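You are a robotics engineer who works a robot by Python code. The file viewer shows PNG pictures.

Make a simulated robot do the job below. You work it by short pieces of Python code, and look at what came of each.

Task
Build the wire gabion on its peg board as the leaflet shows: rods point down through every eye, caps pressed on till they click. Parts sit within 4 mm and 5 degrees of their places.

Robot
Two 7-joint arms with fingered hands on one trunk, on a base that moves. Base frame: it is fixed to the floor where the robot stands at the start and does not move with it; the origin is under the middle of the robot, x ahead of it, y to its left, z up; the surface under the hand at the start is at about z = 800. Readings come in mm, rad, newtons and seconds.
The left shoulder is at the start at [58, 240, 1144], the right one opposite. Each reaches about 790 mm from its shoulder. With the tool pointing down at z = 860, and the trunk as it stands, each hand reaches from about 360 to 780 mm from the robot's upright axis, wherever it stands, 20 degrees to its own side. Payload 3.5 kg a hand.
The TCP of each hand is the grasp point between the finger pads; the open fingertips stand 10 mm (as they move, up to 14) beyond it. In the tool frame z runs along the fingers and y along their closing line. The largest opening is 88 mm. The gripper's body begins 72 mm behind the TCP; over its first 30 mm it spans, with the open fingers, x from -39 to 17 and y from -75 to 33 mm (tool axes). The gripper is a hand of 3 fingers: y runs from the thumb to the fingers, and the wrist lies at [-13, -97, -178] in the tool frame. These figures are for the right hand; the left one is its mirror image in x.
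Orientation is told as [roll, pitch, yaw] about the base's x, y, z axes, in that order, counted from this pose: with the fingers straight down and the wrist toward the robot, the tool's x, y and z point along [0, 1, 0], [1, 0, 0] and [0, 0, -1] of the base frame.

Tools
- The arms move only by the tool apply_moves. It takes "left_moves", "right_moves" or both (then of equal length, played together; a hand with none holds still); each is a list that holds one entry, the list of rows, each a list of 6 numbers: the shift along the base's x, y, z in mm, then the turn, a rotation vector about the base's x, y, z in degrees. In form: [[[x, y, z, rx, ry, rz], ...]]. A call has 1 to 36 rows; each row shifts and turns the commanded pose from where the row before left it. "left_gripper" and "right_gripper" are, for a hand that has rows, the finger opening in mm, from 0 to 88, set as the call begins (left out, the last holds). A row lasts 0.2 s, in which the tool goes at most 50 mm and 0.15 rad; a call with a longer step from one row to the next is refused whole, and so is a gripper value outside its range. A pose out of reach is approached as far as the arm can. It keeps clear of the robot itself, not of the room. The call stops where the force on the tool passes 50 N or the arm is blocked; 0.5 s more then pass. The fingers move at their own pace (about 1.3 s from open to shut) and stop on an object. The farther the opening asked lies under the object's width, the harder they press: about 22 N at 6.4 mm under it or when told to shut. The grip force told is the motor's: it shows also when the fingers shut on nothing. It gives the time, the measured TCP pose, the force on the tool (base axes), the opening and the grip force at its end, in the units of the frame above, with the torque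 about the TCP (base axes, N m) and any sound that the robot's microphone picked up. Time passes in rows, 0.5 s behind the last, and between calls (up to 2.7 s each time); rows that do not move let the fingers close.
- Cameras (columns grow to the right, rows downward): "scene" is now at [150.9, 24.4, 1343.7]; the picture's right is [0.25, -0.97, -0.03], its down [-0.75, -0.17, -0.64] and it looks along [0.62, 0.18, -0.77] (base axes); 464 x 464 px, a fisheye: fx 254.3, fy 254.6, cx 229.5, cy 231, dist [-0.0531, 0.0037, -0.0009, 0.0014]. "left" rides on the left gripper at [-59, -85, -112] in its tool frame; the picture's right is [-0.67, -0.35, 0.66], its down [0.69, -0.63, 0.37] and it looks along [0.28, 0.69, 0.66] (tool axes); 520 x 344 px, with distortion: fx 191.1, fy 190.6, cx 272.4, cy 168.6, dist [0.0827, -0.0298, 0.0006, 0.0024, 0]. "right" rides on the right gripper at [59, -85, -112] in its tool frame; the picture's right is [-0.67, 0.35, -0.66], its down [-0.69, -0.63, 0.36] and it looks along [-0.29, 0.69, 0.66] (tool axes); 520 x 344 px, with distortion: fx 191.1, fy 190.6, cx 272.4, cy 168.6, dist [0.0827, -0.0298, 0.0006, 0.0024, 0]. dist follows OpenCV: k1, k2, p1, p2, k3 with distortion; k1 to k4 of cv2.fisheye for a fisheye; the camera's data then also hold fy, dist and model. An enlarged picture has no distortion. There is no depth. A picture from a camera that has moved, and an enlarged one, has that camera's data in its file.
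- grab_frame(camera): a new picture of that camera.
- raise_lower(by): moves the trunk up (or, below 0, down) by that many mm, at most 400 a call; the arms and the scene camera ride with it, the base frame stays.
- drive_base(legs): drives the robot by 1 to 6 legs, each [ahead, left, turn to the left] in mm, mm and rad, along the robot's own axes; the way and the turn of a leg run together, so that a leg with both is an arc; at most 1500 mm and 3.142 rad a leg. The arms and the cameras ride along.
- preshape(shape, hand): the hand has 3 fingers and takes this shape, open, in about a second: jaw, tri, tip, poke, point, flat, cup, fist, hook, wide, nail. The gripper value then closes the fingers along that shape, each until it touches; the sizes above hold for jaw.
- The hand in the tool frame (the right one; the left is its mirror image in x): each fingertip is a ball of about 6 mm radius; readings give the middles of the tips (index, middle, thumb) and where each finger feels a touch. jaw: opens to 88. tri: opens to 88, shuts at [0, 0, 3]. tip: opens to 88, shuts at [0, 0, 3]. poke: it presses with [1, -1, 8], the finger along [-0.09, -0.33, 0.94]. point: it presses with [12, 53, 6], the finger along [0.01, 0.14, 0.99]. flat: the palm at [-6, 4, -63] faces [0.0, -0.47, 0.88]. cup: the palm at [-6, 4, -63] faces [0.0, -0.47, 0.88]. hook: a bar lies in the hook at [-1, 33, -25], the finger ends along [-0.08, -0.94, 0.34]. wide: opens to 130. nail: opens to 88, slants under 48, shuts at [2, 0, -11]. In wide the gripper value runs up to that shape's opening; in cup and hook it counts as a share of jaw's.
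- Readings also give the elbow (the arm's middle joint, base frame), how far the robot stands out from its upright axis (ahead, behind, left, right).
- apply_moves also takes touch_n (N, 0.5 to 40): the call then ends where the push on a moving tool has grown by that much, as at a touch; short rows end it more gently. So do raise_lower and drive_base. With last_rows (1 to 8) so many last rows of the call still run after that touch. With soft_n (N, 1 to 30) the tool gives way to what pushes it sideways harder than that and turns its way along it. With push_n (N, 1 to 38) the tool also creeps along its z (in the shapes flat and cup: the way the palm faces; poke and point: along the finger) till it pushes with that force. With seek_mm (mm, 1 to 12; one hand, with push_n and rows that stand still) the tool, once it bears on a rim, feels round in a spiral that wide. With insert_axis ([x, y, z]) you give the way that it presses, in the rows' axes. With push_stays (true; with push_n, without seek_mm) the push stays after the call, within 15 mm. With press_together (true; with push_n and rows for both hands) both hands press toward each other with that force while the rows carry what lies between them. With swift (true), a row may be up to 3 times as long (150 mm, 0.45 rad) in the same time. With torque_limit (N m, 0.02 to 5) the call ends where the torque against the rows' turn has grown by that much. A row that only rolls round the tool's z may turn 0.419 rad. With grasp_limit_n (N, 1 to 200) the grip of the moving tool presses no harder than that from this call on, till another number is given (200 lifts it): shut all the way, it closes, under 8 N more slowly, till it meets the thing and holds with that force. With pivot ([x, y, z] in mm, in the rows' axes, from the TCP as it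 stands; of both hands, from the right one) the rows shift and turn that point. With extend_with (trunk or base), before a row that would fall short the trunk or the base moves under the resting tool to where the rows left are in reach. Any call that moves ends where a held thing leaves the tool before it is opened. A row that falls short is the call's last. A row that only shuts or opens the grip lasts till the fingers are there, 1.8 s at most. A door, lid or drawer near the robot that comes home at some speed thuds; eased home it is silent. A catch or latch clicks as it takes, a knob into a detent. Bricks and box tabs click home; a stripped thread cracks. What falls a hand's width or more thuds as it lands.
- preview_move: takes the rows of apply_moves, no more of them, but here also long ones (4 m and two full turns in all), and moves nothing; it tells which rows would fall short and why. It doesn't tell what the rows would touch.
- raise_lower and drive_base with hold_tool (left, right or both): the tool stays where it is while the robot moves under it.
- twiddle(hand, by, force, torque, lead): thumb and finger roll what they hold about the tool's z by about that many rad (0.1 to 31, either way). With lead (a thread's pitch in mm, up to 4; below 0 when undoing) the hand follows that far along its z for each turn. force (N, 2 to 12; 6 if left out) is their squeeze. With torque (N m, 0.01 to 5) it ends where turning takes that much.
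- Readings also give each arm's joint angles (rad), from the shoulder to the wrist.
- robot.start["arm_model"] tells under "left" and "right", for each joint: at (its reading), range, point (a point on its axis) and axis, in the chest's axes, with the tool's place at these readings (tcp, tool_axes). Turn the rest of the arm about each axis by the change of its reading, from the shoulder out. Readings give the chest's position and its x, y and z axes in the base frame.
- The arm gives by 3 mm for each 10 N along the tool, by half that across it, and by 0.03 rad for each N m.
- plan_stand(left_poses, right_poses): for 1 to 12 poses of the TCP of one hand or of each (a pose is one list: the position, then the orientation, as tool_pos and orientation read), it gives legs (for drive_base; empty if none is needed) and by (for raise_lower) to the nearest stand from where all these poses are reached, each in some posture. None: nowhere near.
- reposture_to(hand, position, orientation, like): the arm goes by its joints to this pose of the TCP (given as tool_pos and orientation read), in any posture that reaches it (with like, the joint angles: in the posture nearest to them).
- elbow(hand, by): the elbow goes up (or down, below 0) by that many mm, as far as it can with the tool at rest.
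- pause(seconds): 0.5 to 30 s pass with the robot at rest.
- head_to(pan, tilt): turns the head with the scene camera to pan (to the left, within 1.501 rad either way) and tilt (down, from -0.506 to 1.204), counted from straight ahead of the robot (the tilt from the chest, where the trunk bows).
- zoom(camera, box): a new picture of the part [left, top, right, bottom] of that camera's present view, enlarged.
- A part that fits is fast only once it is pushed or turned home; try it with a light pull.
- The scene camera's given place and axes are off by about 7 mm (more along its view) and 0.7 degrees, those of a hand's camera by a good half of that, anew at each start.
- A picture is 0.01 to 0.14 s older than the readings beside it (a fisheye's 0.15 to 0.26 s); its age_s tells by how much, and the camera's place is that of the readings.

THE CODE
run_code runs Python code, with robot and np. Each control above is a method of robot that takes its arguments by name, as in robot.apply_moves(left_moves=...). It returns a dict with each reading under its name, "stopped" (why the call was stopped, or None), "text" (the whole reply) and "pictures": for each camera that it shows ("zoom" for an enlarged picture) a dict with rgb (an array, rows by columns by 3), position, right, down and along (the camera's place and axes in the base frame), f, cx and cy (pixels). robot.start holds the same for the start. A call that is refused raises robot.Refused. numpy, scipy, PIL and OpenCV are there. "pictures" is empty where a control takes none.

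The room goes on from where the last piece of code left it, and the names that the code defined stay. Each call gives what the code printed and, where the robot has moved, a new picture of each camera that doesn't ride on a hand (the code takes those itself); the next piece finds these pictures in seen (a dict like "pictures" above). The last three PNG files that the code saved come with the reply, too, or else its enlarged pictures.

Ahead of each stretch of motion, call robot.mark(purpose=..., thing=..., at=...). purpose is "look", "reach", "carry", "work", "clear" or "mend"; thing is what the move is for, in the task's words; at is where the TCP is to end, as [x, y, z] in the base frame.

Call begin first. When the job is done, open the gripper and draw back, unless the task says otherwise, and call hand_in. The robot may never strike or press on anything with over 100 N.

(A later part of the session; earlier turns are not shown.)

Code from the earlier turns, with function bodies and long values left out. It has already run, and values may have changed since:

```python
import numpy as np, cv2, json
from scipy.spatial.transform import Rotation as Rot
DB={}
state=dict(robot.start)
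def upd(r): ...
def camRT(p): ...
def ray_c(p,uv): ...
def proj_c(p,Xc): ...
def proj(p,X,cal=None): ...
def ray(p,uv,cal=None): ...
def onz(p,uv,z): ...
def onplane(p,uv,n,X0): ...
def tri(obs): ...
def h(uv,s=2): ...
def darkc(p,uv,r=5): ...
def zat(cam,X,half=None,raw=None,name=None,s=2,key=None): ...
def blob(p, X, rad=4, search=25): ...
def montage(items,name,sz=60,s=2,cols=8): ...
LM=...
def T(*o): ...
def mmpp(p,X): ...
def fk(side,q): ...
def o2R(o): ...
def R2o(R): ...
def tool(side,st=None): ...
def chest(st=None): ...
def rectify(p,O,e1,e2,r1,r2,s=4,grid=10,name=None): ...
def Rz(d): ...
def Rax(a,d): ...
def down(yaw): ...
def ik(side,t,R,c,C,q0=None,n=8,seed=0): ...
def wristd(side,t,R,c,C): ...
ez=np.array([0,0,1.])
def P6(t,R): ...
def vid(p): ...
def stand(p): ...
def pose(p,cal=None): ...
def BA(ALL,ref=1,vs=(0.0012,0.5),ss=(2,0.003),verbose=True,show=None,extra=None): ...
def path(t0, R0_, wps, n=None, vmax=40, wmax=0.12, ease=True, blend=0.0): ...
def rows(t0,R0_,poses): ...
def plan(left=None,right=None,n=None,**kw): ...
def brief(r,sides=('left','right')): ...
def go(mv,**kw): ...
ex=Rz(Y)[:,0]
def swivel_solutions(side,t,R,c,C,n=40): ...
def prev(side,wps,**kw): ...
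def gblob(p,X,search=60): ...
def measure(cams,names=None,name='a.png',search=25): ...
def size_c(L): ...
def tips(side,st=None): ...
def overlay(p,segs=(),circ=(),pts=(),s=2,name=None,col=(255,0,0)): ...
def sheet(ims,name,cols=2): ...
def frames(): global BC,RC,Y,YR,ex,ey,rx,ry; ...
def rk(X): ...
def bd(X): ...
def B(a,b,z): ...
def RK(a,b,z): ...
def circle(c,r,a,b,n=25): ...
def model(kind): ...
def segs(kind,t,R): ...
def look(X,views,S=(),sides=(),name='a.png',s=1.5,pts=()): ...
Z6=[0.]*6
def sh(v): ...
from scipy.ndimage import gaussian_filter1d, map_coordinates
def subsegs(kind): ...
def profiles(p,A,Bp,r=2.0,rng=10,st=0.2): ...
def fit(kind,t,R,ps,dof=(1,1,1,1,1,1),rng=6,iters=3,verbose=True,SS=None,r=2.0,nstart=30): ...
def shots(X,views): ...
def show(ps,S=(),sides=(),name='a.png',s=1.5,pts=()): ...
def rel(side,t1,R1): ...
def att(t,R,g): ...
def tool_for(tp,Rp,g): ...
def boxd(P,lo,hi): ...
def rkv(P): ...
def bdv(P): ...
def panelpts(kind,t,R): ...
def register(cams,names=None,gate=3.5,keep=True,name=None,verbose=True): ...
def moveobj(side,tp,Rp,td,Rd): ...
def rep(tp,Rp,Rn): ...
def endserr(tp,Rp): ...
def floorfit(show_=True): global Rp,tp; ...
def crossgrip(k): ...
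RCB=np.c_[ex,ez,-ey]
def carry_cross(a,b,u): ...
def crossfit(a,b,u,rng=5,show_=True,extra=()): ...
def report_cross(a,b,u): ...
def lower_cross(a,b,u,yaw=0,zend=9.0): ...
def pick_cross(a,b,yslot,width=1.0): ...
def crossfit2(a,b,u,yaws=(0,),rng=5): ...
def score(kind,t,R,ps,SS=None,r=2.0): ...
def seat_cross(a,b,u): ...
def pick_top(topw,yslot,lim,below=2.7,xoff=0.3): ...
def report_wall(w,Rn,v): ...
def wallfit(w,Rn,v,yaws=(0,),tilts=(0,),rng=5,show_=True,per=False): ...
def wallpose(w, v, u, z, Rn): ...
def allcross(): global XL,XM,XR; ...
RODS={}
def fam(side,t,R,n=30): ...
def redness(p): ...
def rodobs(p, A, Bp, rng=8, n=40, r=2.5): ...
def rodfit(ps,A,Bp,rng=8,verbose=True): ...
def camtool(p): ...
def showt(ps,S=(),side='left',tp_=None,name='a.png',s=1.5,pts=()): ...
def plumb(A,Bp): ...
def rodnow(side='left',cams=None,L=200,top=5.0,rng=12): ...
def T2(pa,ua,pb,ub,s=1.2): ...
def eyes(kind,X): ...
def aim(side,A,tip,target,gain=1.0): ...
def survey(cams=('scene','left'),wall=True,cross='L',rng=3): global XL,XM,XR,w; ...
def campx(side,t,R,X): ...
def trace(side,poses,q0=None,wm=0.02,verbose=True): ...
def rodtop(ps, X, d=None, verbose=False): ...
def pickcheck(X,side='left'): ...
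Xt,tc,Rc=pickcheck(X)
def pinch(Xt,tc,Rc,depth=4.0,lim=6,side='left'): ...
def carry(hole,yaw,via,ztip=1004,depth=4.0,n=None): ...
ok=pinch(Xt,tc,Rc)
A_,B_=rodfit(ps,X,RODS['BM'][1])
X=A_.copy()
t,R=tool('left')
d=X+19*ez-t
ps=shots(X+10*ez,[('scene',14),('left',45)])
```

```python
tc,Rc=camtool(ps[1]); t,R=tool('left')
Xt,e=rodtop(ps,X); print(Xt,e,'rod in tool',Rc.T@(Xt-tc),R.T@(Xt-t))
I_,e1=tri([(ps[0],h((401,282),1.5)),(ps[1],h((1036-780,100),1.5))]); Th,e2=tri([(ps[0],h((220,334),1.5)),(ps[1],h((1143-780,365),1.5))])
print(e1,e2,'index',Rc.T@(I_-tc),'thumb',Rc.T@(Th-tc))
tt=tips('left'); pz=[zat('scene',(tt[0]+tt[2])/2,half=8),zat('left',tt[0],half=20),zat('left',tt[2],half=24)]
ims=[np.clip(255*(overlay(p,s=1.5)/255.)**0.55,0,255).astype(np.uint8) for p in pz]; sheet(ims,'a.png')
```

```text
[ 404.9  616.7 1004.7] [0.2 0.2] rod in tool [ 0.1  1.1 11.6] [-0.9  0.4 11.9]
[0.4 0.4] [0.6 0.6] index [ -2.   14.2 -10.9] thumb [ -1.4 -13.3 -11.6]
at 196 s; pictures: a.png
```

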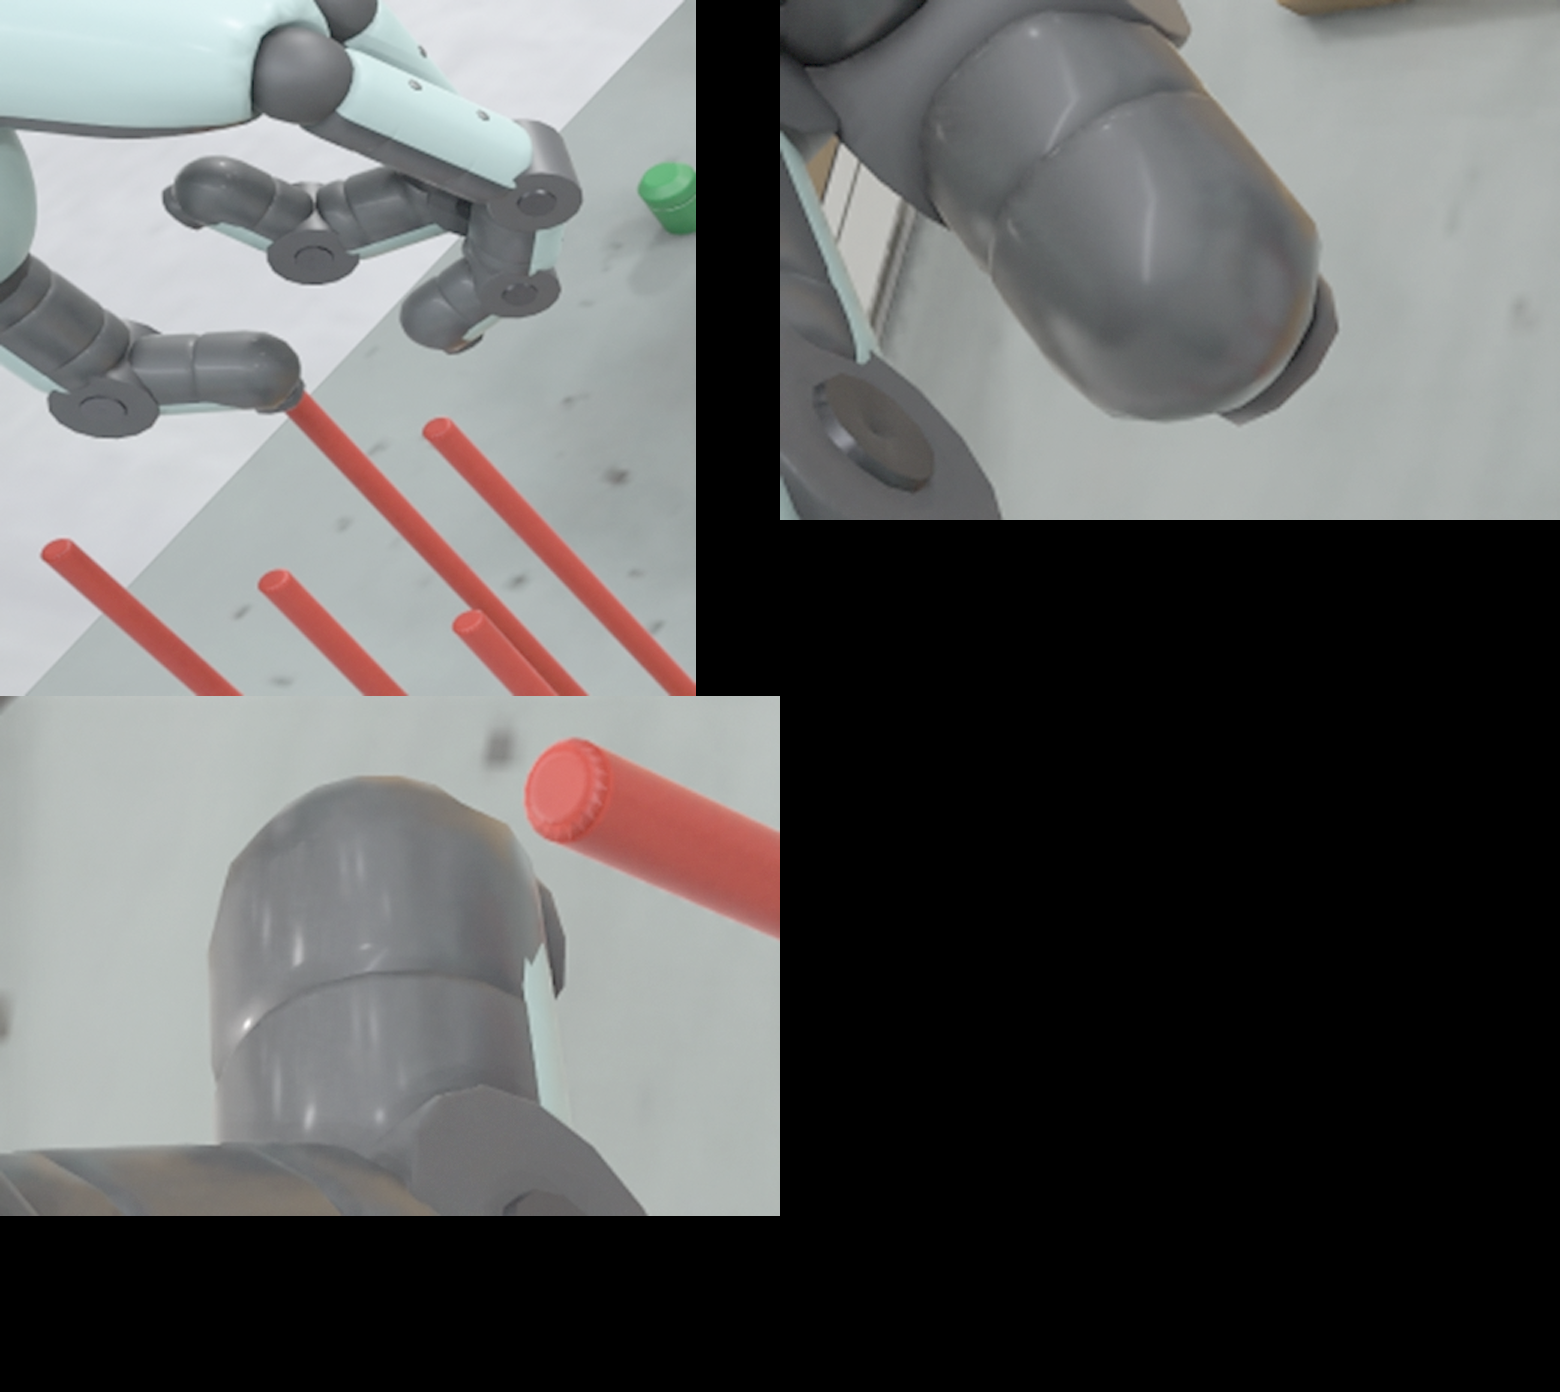

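```python
robot.mark(purpose='reach',thing='second back rod',at=[406,618,988])
tcm=0.65*tc+0.35*t; d=Xt-(tcm+R@[-2.3,-0.2,-17])
r=go({'left_moves':[[sh(d*[0.7,0.7,0.4]),sh(d*[0.3,0.3,0.4]),sh(d*[0,0,0.2])]]})
register(['scene','left'],verbose=False)
ps=shots(X-8*ez,[('scene',14),('left',45)]); Xt2,e=rodtop(ps,Xt); tc,Rc=camtool(ps[1]); t,R=tool('left')
ps2=shots(X-60*ez,[('scene',30),('left',70)]); A_,B_=rodfit(ps2,Xt,RODS['BM'][1]); print(A_,'rod in tool',Rc.T@(A_-tc),R.T@(A_-t),state['left_fingertips'])
showt(ps,[],s=1.5)
```

```text
stopped: None clock 196.7
left [406.2, 618.4, 988.0] [0.0, -0.46, -44.92] F [0.4, 0.7, 0.0] M [-0.02, 0.03, 0.05] w 16.4 g 0.0 q [1.6, 2.182, -1.744, 2.072, 2.601, -0.958, -0.768] elb [65.7, 686.7, 1247.6]
  > left joints allow a turn about the tool's z of: [0.524, -0.698]
n [40, 40] rms 0.05 width 4.3 lean [-1.4 -2. ]
[ 404.2  616.4 1004.7] rod in tool [ -3.1   0.1 -17.1] [ -2.8   0.2 -16.7] [[-2.7, 14.8, -10.0], [7.1, -2.5, -40.0], [-2.2, -15.2, -11.1]]
at 197 s; pictures: scene, a.png
```

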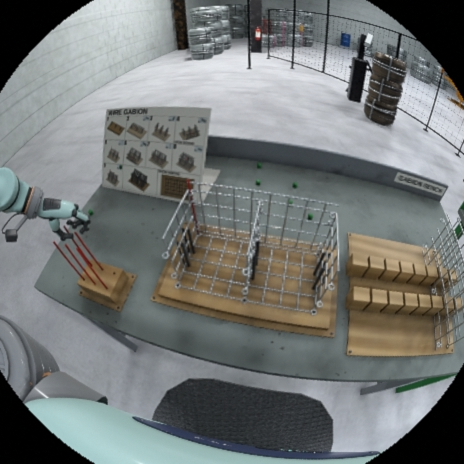

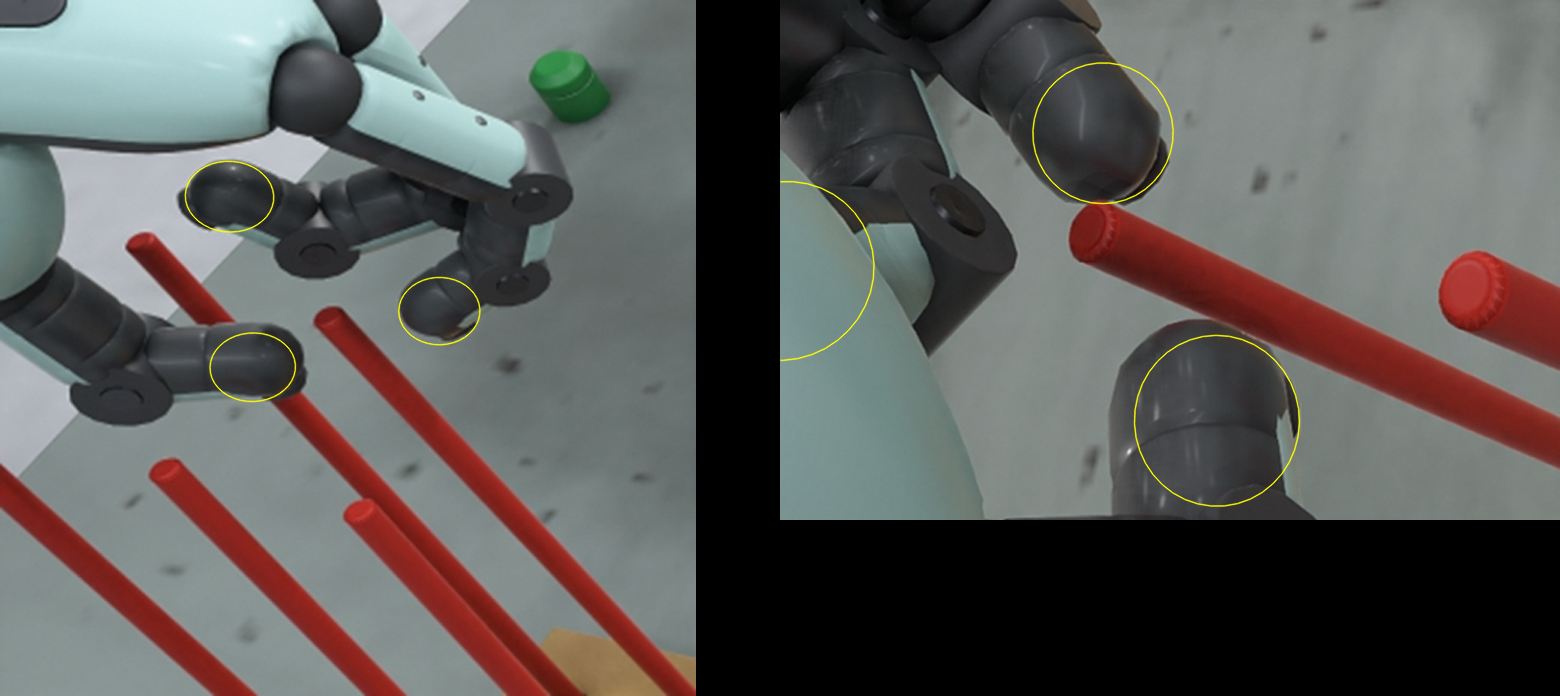

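```python
r=go({'left_moves':[[sh(R@[-0.4,0,0]),Z6]]},left_gripper=0,grasp_limit_n=5); print(state['left_fingertips'])
ps=shots(X-8*ez,[('scene',10),('left',30)]); tc,Rc=camtool(ps[1])
ps2=shots(X-60*ez,[('scene',30),('left',70)]); A_,B_=rodfit(ps2,Xt,RODS['BM'][1]); print(A_,'rod in tool',Rc.T@(A_-tc))
ims=[np.clip(255*(overlay(p,s=1.5)/255.)**0.6,0,255).astype(np.uint8) for p in ps]; sheet(ims,'a.png')
```

```text
stopped: None clock 198.4
left [406.8, 617.3, 986.6] [0.0, -0.46, -44.92] F [1.1, 0.1, 0.2] M [-0.04, -0.05, -0.01] w 0.9 g 4.9 q [1.6, 2.183, -1.744, 2.075, 2.599, -0.956, -0.77] elb [66.3, 685.9, 1250.5]
  > left_touch: [[-3.4, 0.8, -10.1], -, [-2.4, -3.3, -13.0]]
  > left joints allow a turn about the tool's z of: [0.524, -0.698]
[[-2.8, 5.5, -9.7], [7.1, -3.1, -45.1], [-2.0, -9.0, -11.8]]
n [38, 35] rms 0.06 width 4.3 lean [-2.  -1.9]
[ 402.   616.  1004.7] rod in tool [ -3.2  -0.6 -17.5]
at 198 s; pictures: scene, a.png
```

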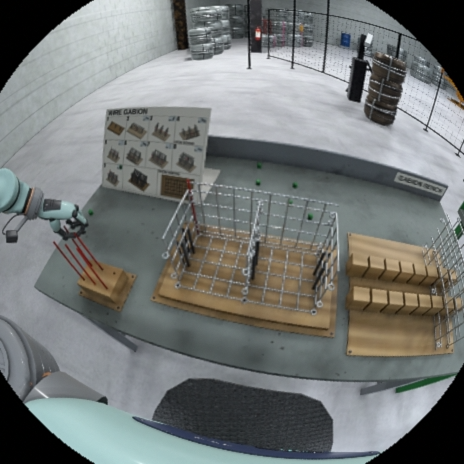

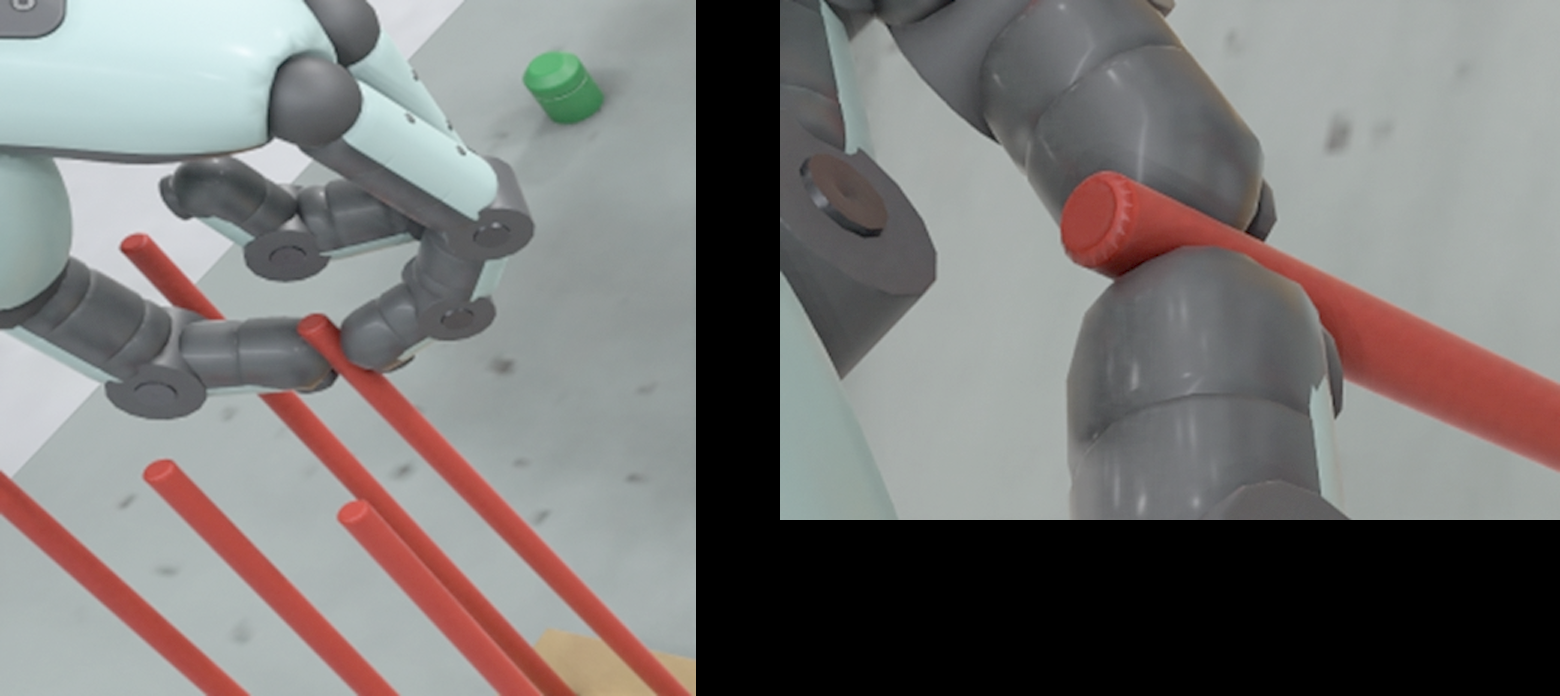

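```python
robot.mark(purpose='carry',thing='second back rod',at=[627,280,990])
r=go({'left_moves':[[sh([1,1,6]),sh([1.5,1.5,12]),sh([1.5,1.5,16]),sh([0,0,16]),sh([0,0,10])]]}); print(state['left_fingertips'])
t,R=tool('left')
ps=shots(t-90*ez,[('scene',50),('left',90)])
A_,B_=rodfit(ps,t+R@[-3,-1,-17],t+R@[-3,-8,165],rng=20); t,R=camtool(ps[1]); print(A_,B_,'top in tool',R.T@(A_-t))
pt=shots(A_-8*ez,[('scene',10),('left',30)])
showt(ps+pt,[np.array([A_,B_])],s=1.2)
```

```text
stopped: None clock 199.8
left [408.8, 621.1, 1046.0] [0.11, -0.46, -44.92] F [0.6, 0.9, 0.0] M [0.02, 0.03, -0.01] w 1.4 g 3.1 q [1.628, 2.21, -1.573, 2.026, 2.688, -1.173, -0.607] elb [62.4, 683.2, 1253.2]
  > left_touch: [[-4.3, 0.8, -10.7], -, [-3.3, -4.5, -12.4]]
  > left joints allow a turn about the tool's z of: [0.349, -2.094]
[[-2.8, 5.5, -9.7], [7.1, -3.1, -45.1], [-2.0, -9.0, -11.8]]
n [37, 36] rms 0.05 width 4.0 lean [ 2.2 -2.6]
[ 406.3  620.6 1063. ] [399.2 628.8 880.9] top in tool [ -4.2  -1.3 -15.4]
at 200 s; pictures: scene, a.png
```

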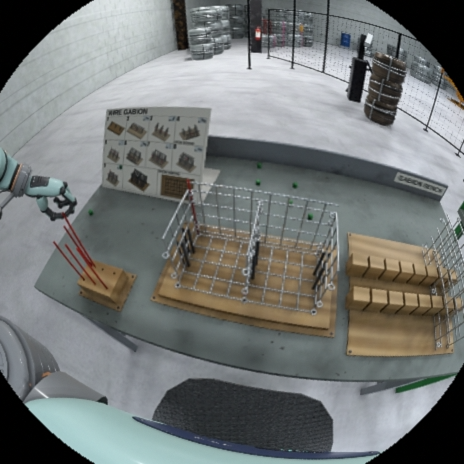

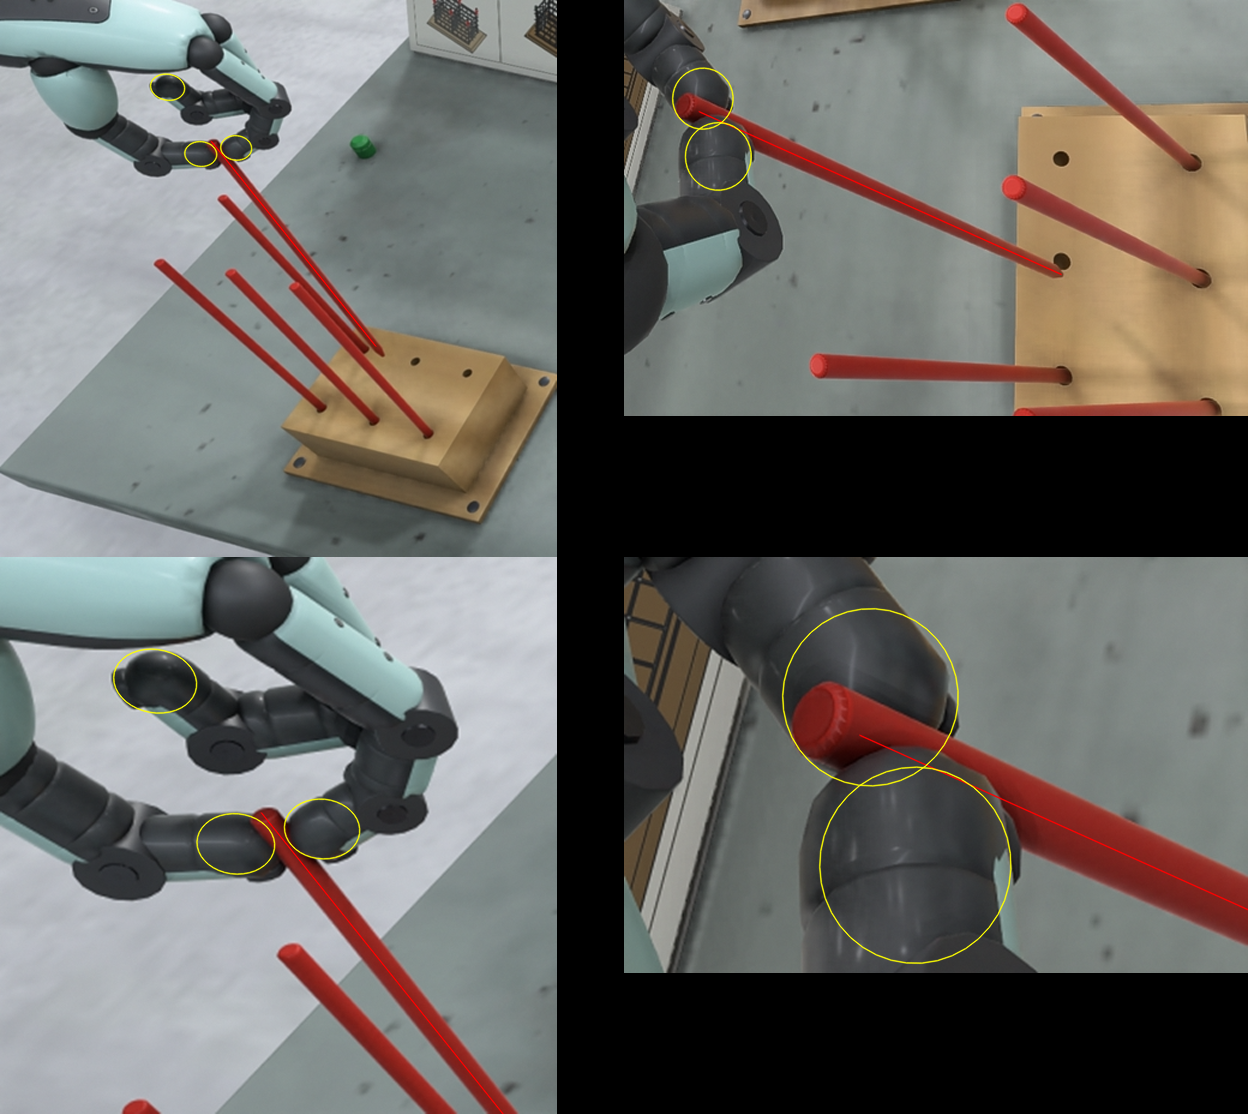

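```python
ks=[k for k in DB if DB[k]['cam']=='left'][-5:]
for k in ks: print(k,DB[k]['state']['clock'],DB[k]['f'])
def in_tool_ray(p,uv,z):
    t,d=ray(p,uv); tc,Rc=camtool(p); o=Rc.T@(t-tc); d=Rc.T@d[0]; return o+d*(z-o[2])/d[2]
pa=[DB[k] for k in ks if abs(DB[k]['state']['clock']-198.4)<0.05 and DB[k]['f']>1300][0]
print(in_tool_ray(pa,h((1096-780,222),1.5),-17.5),in_tool_ray(pt[1],h((819-624,722-557),1.2),-17.5))
pb=zat('left',A_-8*ez,half=30)
sheet([np.clip(255*(rectify(p,camtool(p)[0]+camtool(p)[1]@[-2.5,0,-11],camtool(p)[1]@np.array([0.82,-0.57,0]),camtool(p)[1]@np.array([0,0,1.]),(-14,14),(-16,22),s=18,grid=2)/255.)**0.6,0,255).astype(np.uint8) for p in(pa,pb)],'a.png')
```

```text
z1565 196.7 724.0
z1567 198.4 1657.9
z1569 198.4 723.4
z1571 199.8 570.4
z1573 199.8 1657.9
[ -2.6  -0.1 -17.5] [ -3.1   0.  -17.5]
at 200 s; pictures: a.png
```

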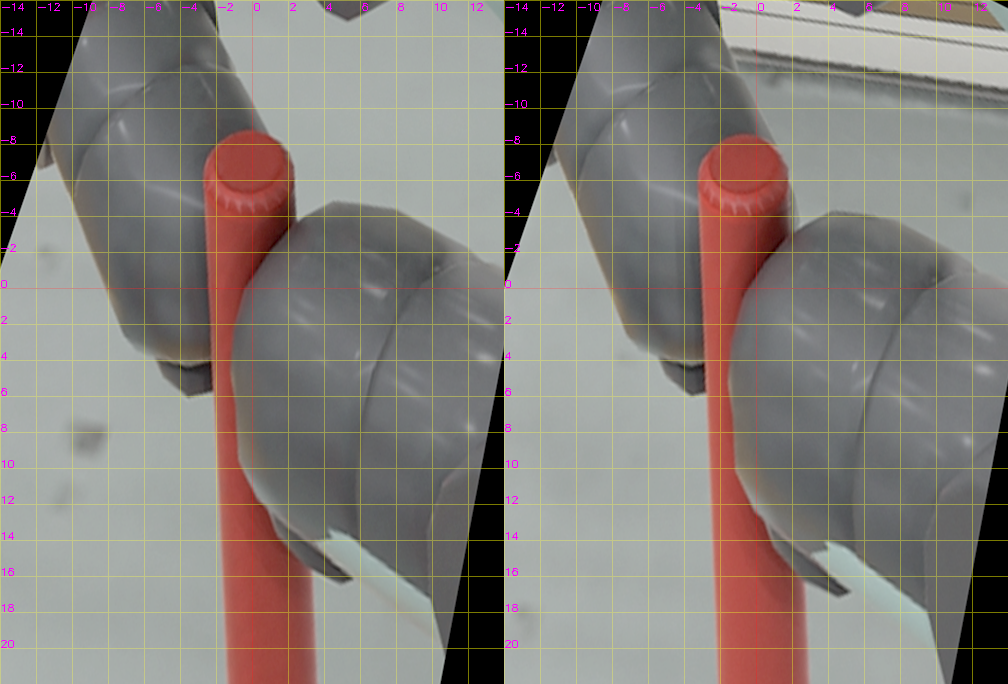

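```python
r=upd(robot.pause(seconds=1.0)); brief(r,['left']); print(state['left_fingertips'])
pc=zat('left',A_-8*ez,half=30)
def pinchview(ps,c=(-2.5,0,-11),name='a.png'):
    sheet([np.clip(255*(rectify(p,camtool(p)[0]+camtool(p)[1]@np.array(c),camtool(p)[1]@np.array([0.82,-0.57,0]),camtool(p)[1]@np.array([0,0,1.]),(-14,14),(-16,22),s=18,grid=2)/255.)**0.6,0,255).astype(np.uint8) for p in ps],name,cols=len(ps))
pinchview([pb,pc])
```

```text
stopped: None clock 200.8
left [408.8, 621.1, 1045.5] [0.0, -0.46, -44.92] F [0.1, -0.5, -0.9] M [0.02, 0.01, 0.03] w 1.4 g 3.0 q [1.628, 2.21, -1.574, 2.026, 2.688, -1.173, -0.607] elb [62.4, 683.2, 1253.2]
  > left_mean force: [0.2, -0.35, -0.25]
  > left_touch: [[-4.4, 0.8, -10.9], -, [-3.0, -3.9, -12.2]]
  > right_mean force: [0.09, -0.22, 0.25]
[[-2.8, 5.5, -9.7], [7.1, -3.1, -45.1], [-2.0, -9.0, -11.8]]
at 201 s; pictures: scene, a.png
```

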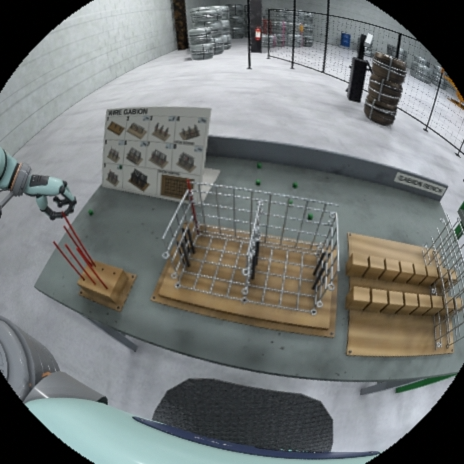

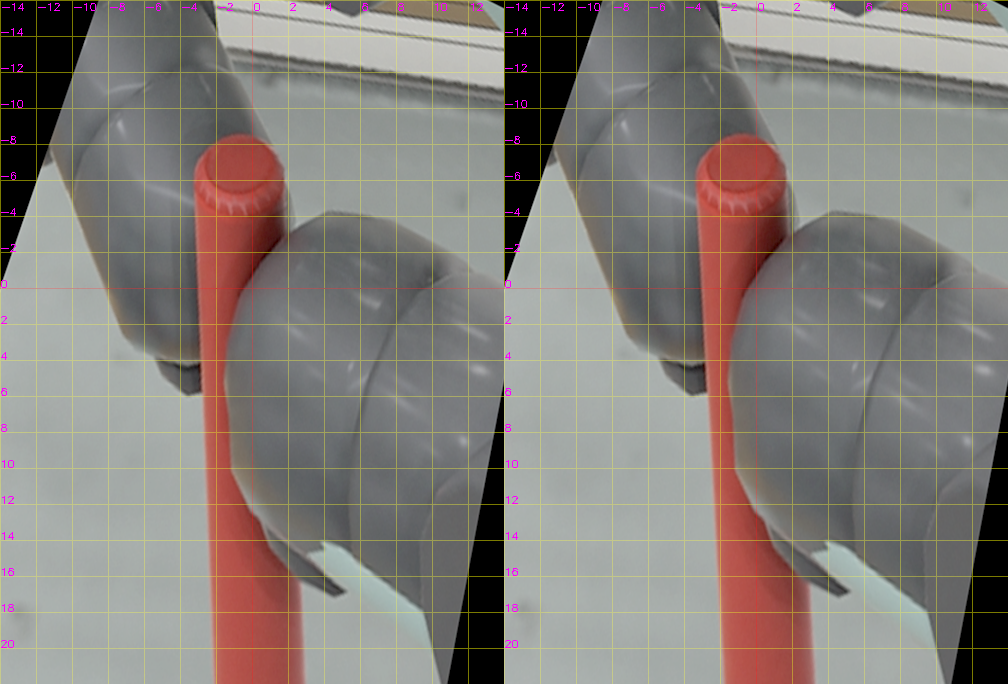

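```python
GN=np.array([-3,-0.5,-17.5])
def carry(hole,yaw,via,tilt=0,ztip=1004,g=GN,lift=0,n=None):
    t,R=tool('left'); Rf=down(yaw)@Rax([1,0,0],-tilt); Rm=down((yaw-45)/2 if yaw<-45 else -45)@Rax([1,0,0],-tilt)
    tg=np.array([hole[0]-1,hole[1],ztip+200])-Rf@g
    wl=([(t+lift*ez,R)] if lift else [])+[(np.array([via[0],via[1],tg[2]+2]),Rm),(tg,Rf)]
    mv=plan(left=wl,blend=0.45,vmax=36,n=n); P=t+np.cumsum(np.array(mv['left_moves'][0])[:,:3],0); print(np.c_[bd(P)[:,:2],P[:,2]-200-g[2]].round(0).tolist())
    return mv
mv=carry(LM['hBM']+2*ex,-65,(492,520),tilt=6.5); pv=robot.preview_move(**mv)['text']; print(pv)
if pv.startswith('every'):
    r=go(mv); print(state['left_fingertips'])
    def rodnow(g=GN,side='left',L=200,rng=14):
        t,R=tool(side); A=t+R@g
        ps=shots(A-110*ez,[('scene',60),(side,90)])
        A,Bq=rodfit(ps,A,A-(L-12)*ez,rng=rng)
        d=(Bq-A)/np.linalg.norm(Bq-A); return A,A+d*L,ps
    register(['scene','left'],verbose=True)
    A_,tip_,ps=rodnow(); print('top',bd(A_),'tip',bd(tip_))
    pt=shots(B(80,0,165),[('scene',16),('left',26)])
    show(ps+pt,[np.array([A_,tip_])],s=1.2)
```

```text
[[-101.0, 349.0, 875.0], [-88.0, 331.0, 900.0], [-75.0, 312.0, 925.0], [-62.0, 293.0, 950.0], [-49.0, 274.0, 975.0], [-37.0, 255.0, 999.0], [-23.0, 228.0, 1006.0], [-8.0, 197.0, 1006.0], [6.0, 167.0, 1006.0], [20.0, 136.0, 1005.0], [35.0, 106.0, 1005.0], [49.0, 75.0, 1005.0], [63.0, 45.0, 1005.0], [78.0, 14.0, 1004.0], [85.0, -1.0, 1004.0]]
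every row is in reach
left fingertips at the last pose, as now bent (base frame): [[632.0, 275.0, 1199.0], [636.0, 290.0, 1233.0], [627.0, 289.0, 1200.0]]
stopped: None clock 204.8
left [633.6, 280.2, 1187.2] [0.11, -5.96, -64.8] F [-0.4, -1.0, -0.4] M [-0.01, 0.0, 0.01] w 0.5 g 3.7 q [1.983, 1.014, -1.342, 1.412, 2.562, -1.269, -0.045] elb [373.9, 564.2, 1286.8]
  > left_touch: [[-3.7, -0.6, -10.8], -, [-3.4, -3.8, -10.8]]
  > left joints allow a turn about the tool's z of: [0.698, -2.443]
[[-3.5, 4.1, -10.1], [7.6, -3.3, -45.9], [-2.0, -9.0, -11.8]]
scene fix [-0.4 -0.  -0.4] [ 0.1 -0.2  0. ] {'sFL': 0.2, 'sFR': 0.3, 'rFL': 0.1, 'rFR': 0.2, 'rBL': 0.1, 'bFL': 0.1, 'bFR': 0.1, 'bBR': 0.0}
left fix [-0.9  0.3  0.5] [-0.2 -0.2 -0.6] {'sFR': 0.5, 'rFL': 0.4, 'rFR': 0.3, 'rBL': 0.4}
n [38, 36] rms 0.04 width 4.1 lean [-0.7  0.4]
top [ 81.5  -0.6 385. ] tip [ 83.8  -2.1 185. ]
at 205 s; pictures: scene, a.png
```

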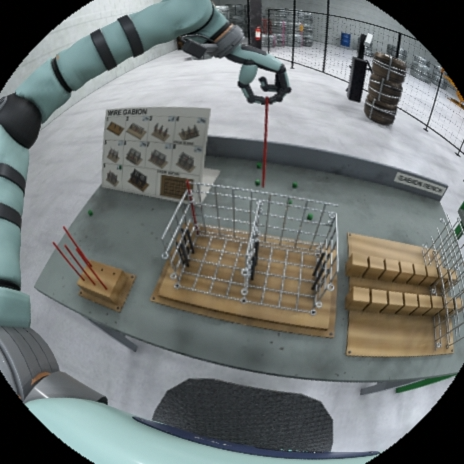

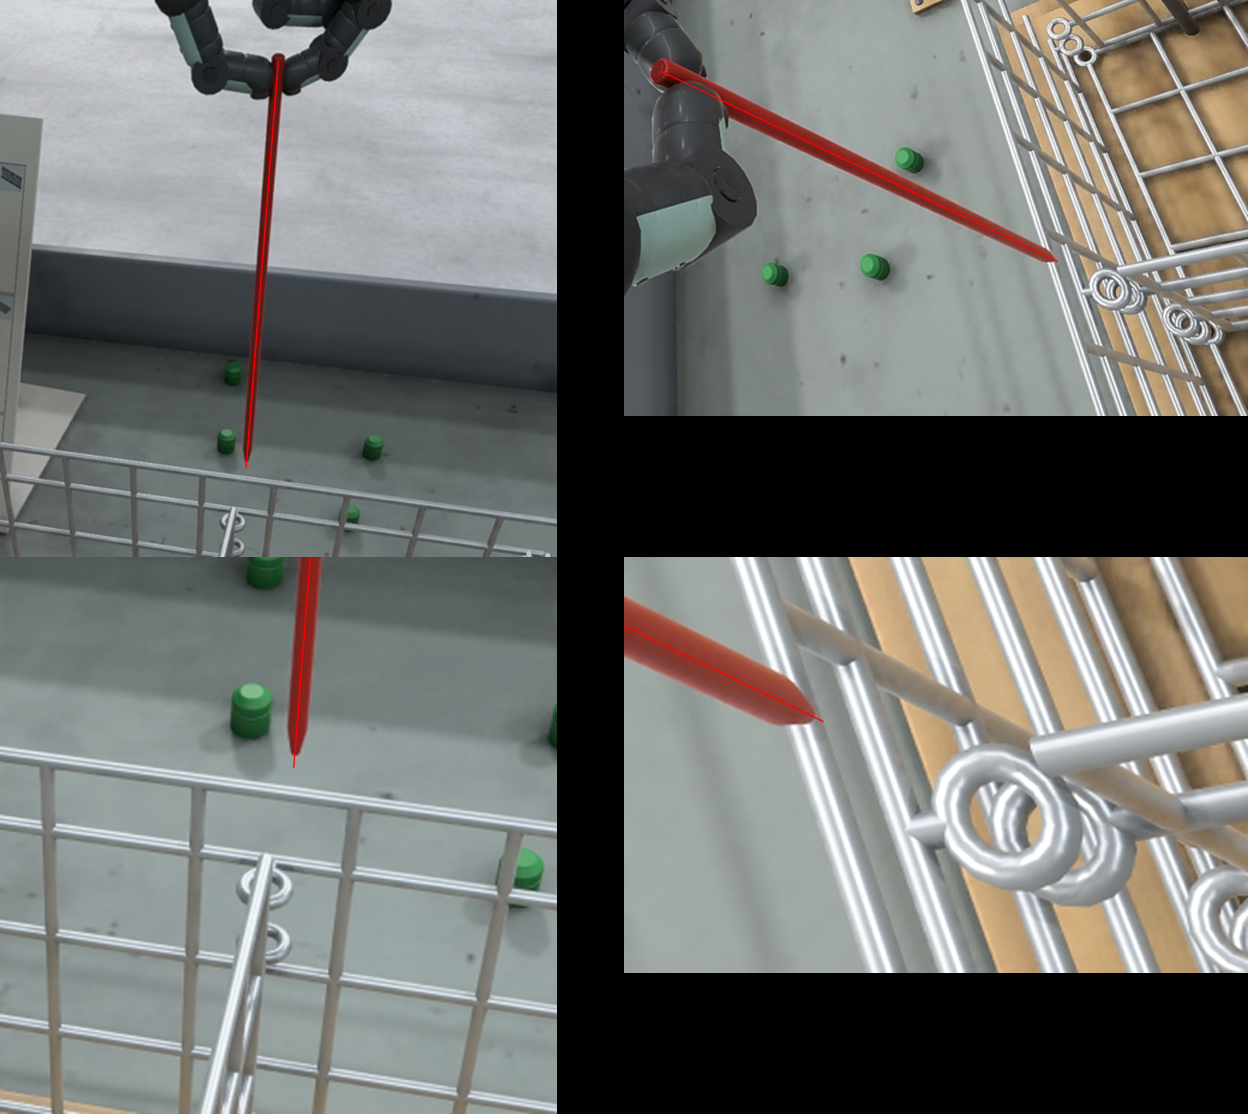

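```python
def tipfit(ps,X,d=-ez):
    obs=[]
    for p in ps:
        if p is None: continue
        ob=rodobs(p,X-d*35,X-d*10,rng=5,n=14)
        if len(ob)<3: continue
        R,t=pose(p); m=ob[0][2]; s=np.array([o[0] for o in ob])*25-35; of=np.array([(o[1]-(X+d*si))@m for o,si in zip(ob,s)])
        o0=np.median(of); v=(X-t)/np.linalg.norm(X-t); a=np.cross(v,m); a*=np.sign(a@d)
        L=np.arange(-8,9,0.05); uv=proj(p,X+o0*m+L[:,None]*a); pr=map_coordinates(redness(p),[uv[:,1],uv[:,0]],order=1,mode='nearest')
        th=0.45*pr[:100].max(); i0=int(np.argmax(pr[:100]>th)); i=i0+int(np.argmax(pr[i0:]<th)); e=L[i]-0.8*abs(v@d)
        obs.append((p,proj(p,X+o0*m+e*a)[0]))
    return tri(obs) if len(obs)>1 else (None,None)
tp_,e=tipfit(pt,tip_); print('tip',bd(tp_),e)
print('wall eye',T2(pt[0],(264,888-557),pt[1],(1007-624,817-557)),'cross eye',T2(pt[0],(262,942-557),pt[1],(1063-624,835-557)))
survey(cross='MR')
pd=zat('left',A_-8*ez,half=30); pinchview([pc,pd],name='b.png')
pl=shots(B(80,0,25),[('scene',12),('left',16)]); show(pl,[],pts=[LM['hBM']],s=1.2)
```

```text
tip [ 83.7  -2.1 190. ] [0. 0.]
wall eye (array([ 79.5,   2.2, 147.1]), array([0.1, 0.1])) cross eye (array([ 79.2,   1.4, 127.7]), array([0., 0.]))
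wall eyes [[0.4, 2.2], [0.1, 2.1], [0.4, 2.2], [0.1, 2.1], [0.4, 2.2], [0.1, 2.1]]
M eyes [[14.2, -1.4], [3.4, -5.8], [12.4, 8.0], [1.6, 3.6]] [ 27.7 106.8  49.7 128.9]
R eyes [[-0.7, -0.3], [-0.6, -0.4], [-0.7, -0.7], [-0.6, -0.7]] [ 46.6 126.6  46.4 126.4]
at 205 s; pictures: b.png, a.png
```

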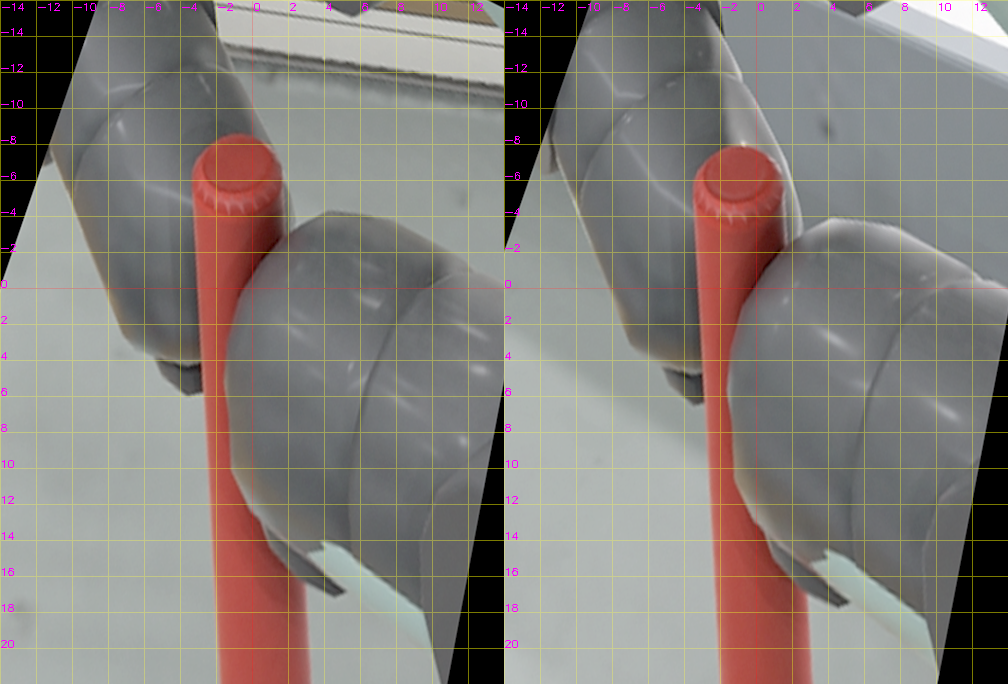

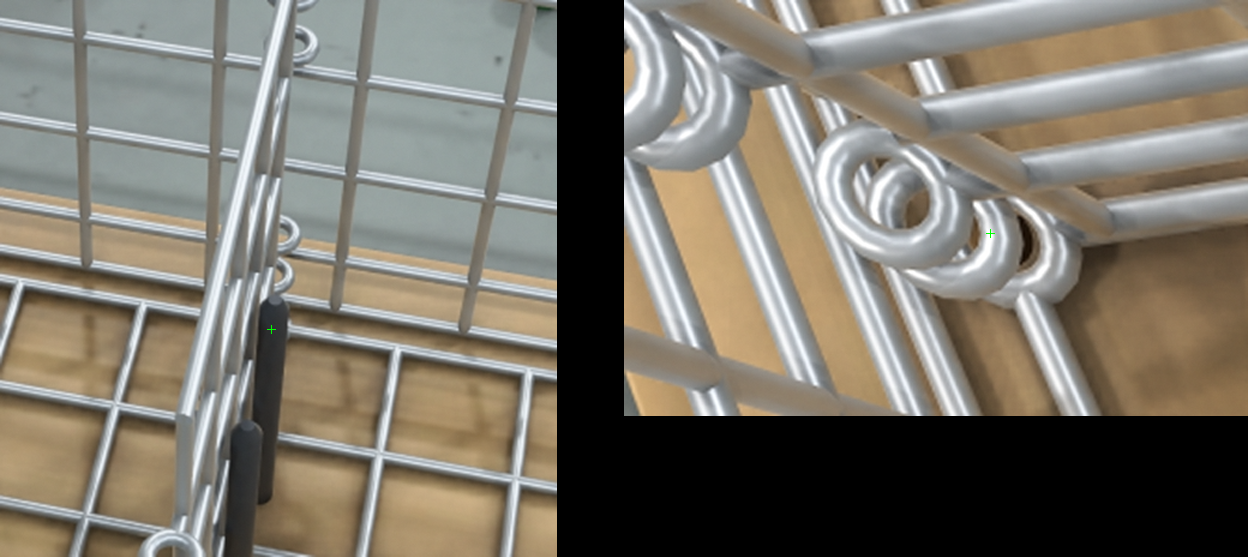

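```python
XM=(B(0,0.5,6.7),RCB.copy())
print('lower eyes',[bd(onz(pl[1],h((u-624,v),1.2),BC[2]+z)[0]) for (u,v),z in(((893,193),46.6),((943,229),26.5),((1009,238),2.6))])
t,R=tool('left'); Q=Rot.from_rotvec(0.7*Rot.from_matrix(plumb(A_,tip_)).as_rotvec()).as_matrix()
tg=B(79.7,1.7,156)+Q@(t-tp_); print(tg-t)
r=go(plan(left=[(t+(tg-t)*[0.85,0.85,0.3],Q@R),(tg,Q@R)],n=4))
def aimcheck(c,g=GN):
    global A_,tip_,tp_,pt
    register(['scene','left'],verbose=False)
    A_,tip_,ps=rodnow(g); pt=shots(tip_,[('scene',14),('left',24)]); tp_,e=tipfit(pt,tip_+2*ez); print('top',bd(A_),'line tip',bd(tip_),'tip',None if tp_ is None else bd(tp_),e)
    show(pt,[],s=1.2,pts=[tp_] if tp_ is not None else [])
aimcheck(0)
```

```text
lower eyes [array([79.5,  1.2, 46.6]), array([79.9,  2.5, 26.5]), array([77.9,  1.1,  2.6])]
[ -2.8   2.6 -34. ]
stopped: None clock 205.9
left [631.3, 282.6, 1155.6] [-0.29, -5.9, -64.74] F [-0.5, 0.5, -0.8] M [0.0, -0.01, -0.02] w 0.5 g 3.2 q [1.915, 1.042, -1.342, 1.492, 2.501, -1.197, -0.059] elb [374.0, 574.7, 1270.6]
  > left_touch: [[-4.2, 0.9, -11.0], -, [-4.3, -4.1, -10.3]]
  > left joints allow a turn about the tool's z of: [0.873, -2.618]
n [37, 36] rms 0.04 width 4.2 lean [-2.   0.6]
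top [ 76.8   3.8 353.4] line tip [ 83.6   1.2 153.6] tip [ 80.4   2.5 158.8] [1.5 1.5]
at 206 s; pictures: scene, a.png
```

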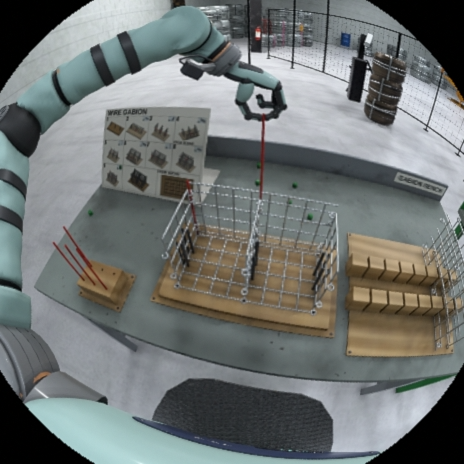

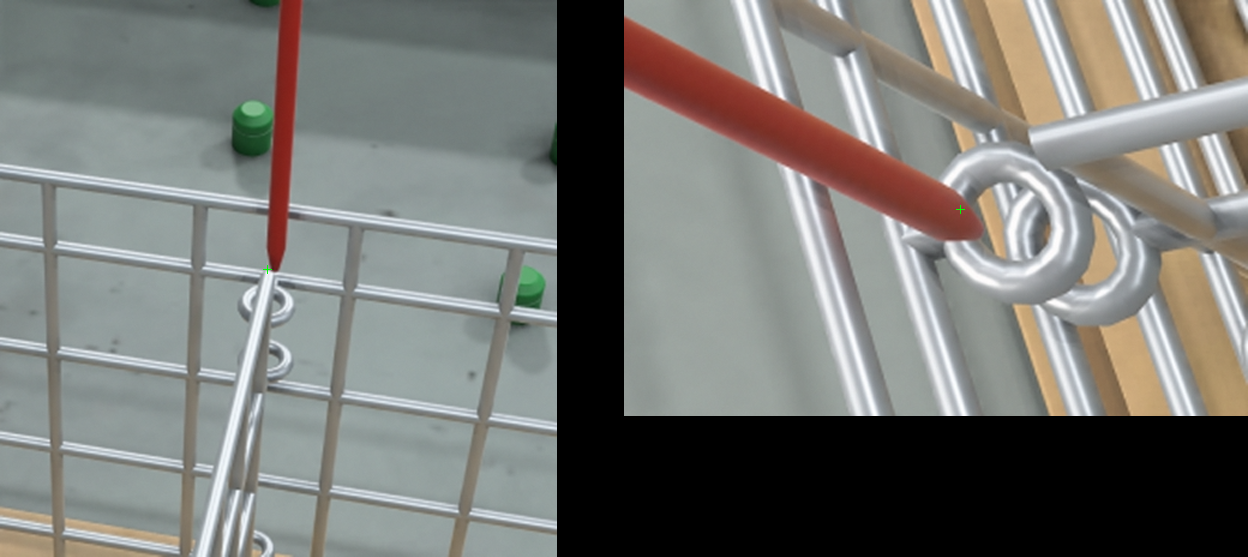

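```python
print('left only',bd(onz(pt[1],h((980-624,231),1.2),BC[2]+158)[0]),'scene only',bd(onz(pt[0],h((275,271),1.2),BC[2]+158)[0]))
r=upd(robot.pause(seconds=0.6)); brief(r,['left']); aimcheck(0)
```

```text
left only [ 79.5   4.5 158. ] scene only [ 81.2   0.7 158. ]
stopped: None clock 206.5
left [631.4, 282.5, 1156.0] [-0.29, -5.9, -64.74] F [-0.4, -0.6, -1.2] M [0.0, 0.02, -0.02] w 0.5 g 3.6 q [1.916, 1.04, -1.342, 1.491, 2.503, -1.197, -0.059] elb [373.1, 577.6, 1270.3]
  > left_mean force: [-0.34, 0.02, -0.14]
  > left_touch: [[-3.5, -0.1, -10.7], -, [-2.8, -4.9, -11.3]]
  > right_mean force: [0.2, -0.09, 0.38]
n [39, 37] rms 0.07 width 4.1 lean [-1.4  0.5]
top [ 76.6   3.9 353.8] line tip [ 81.2   1.8 153.9] tip [ 79.6   2.4 160. ] [0.7 0.7]
at 207 s; pictures: scene, a.png
```

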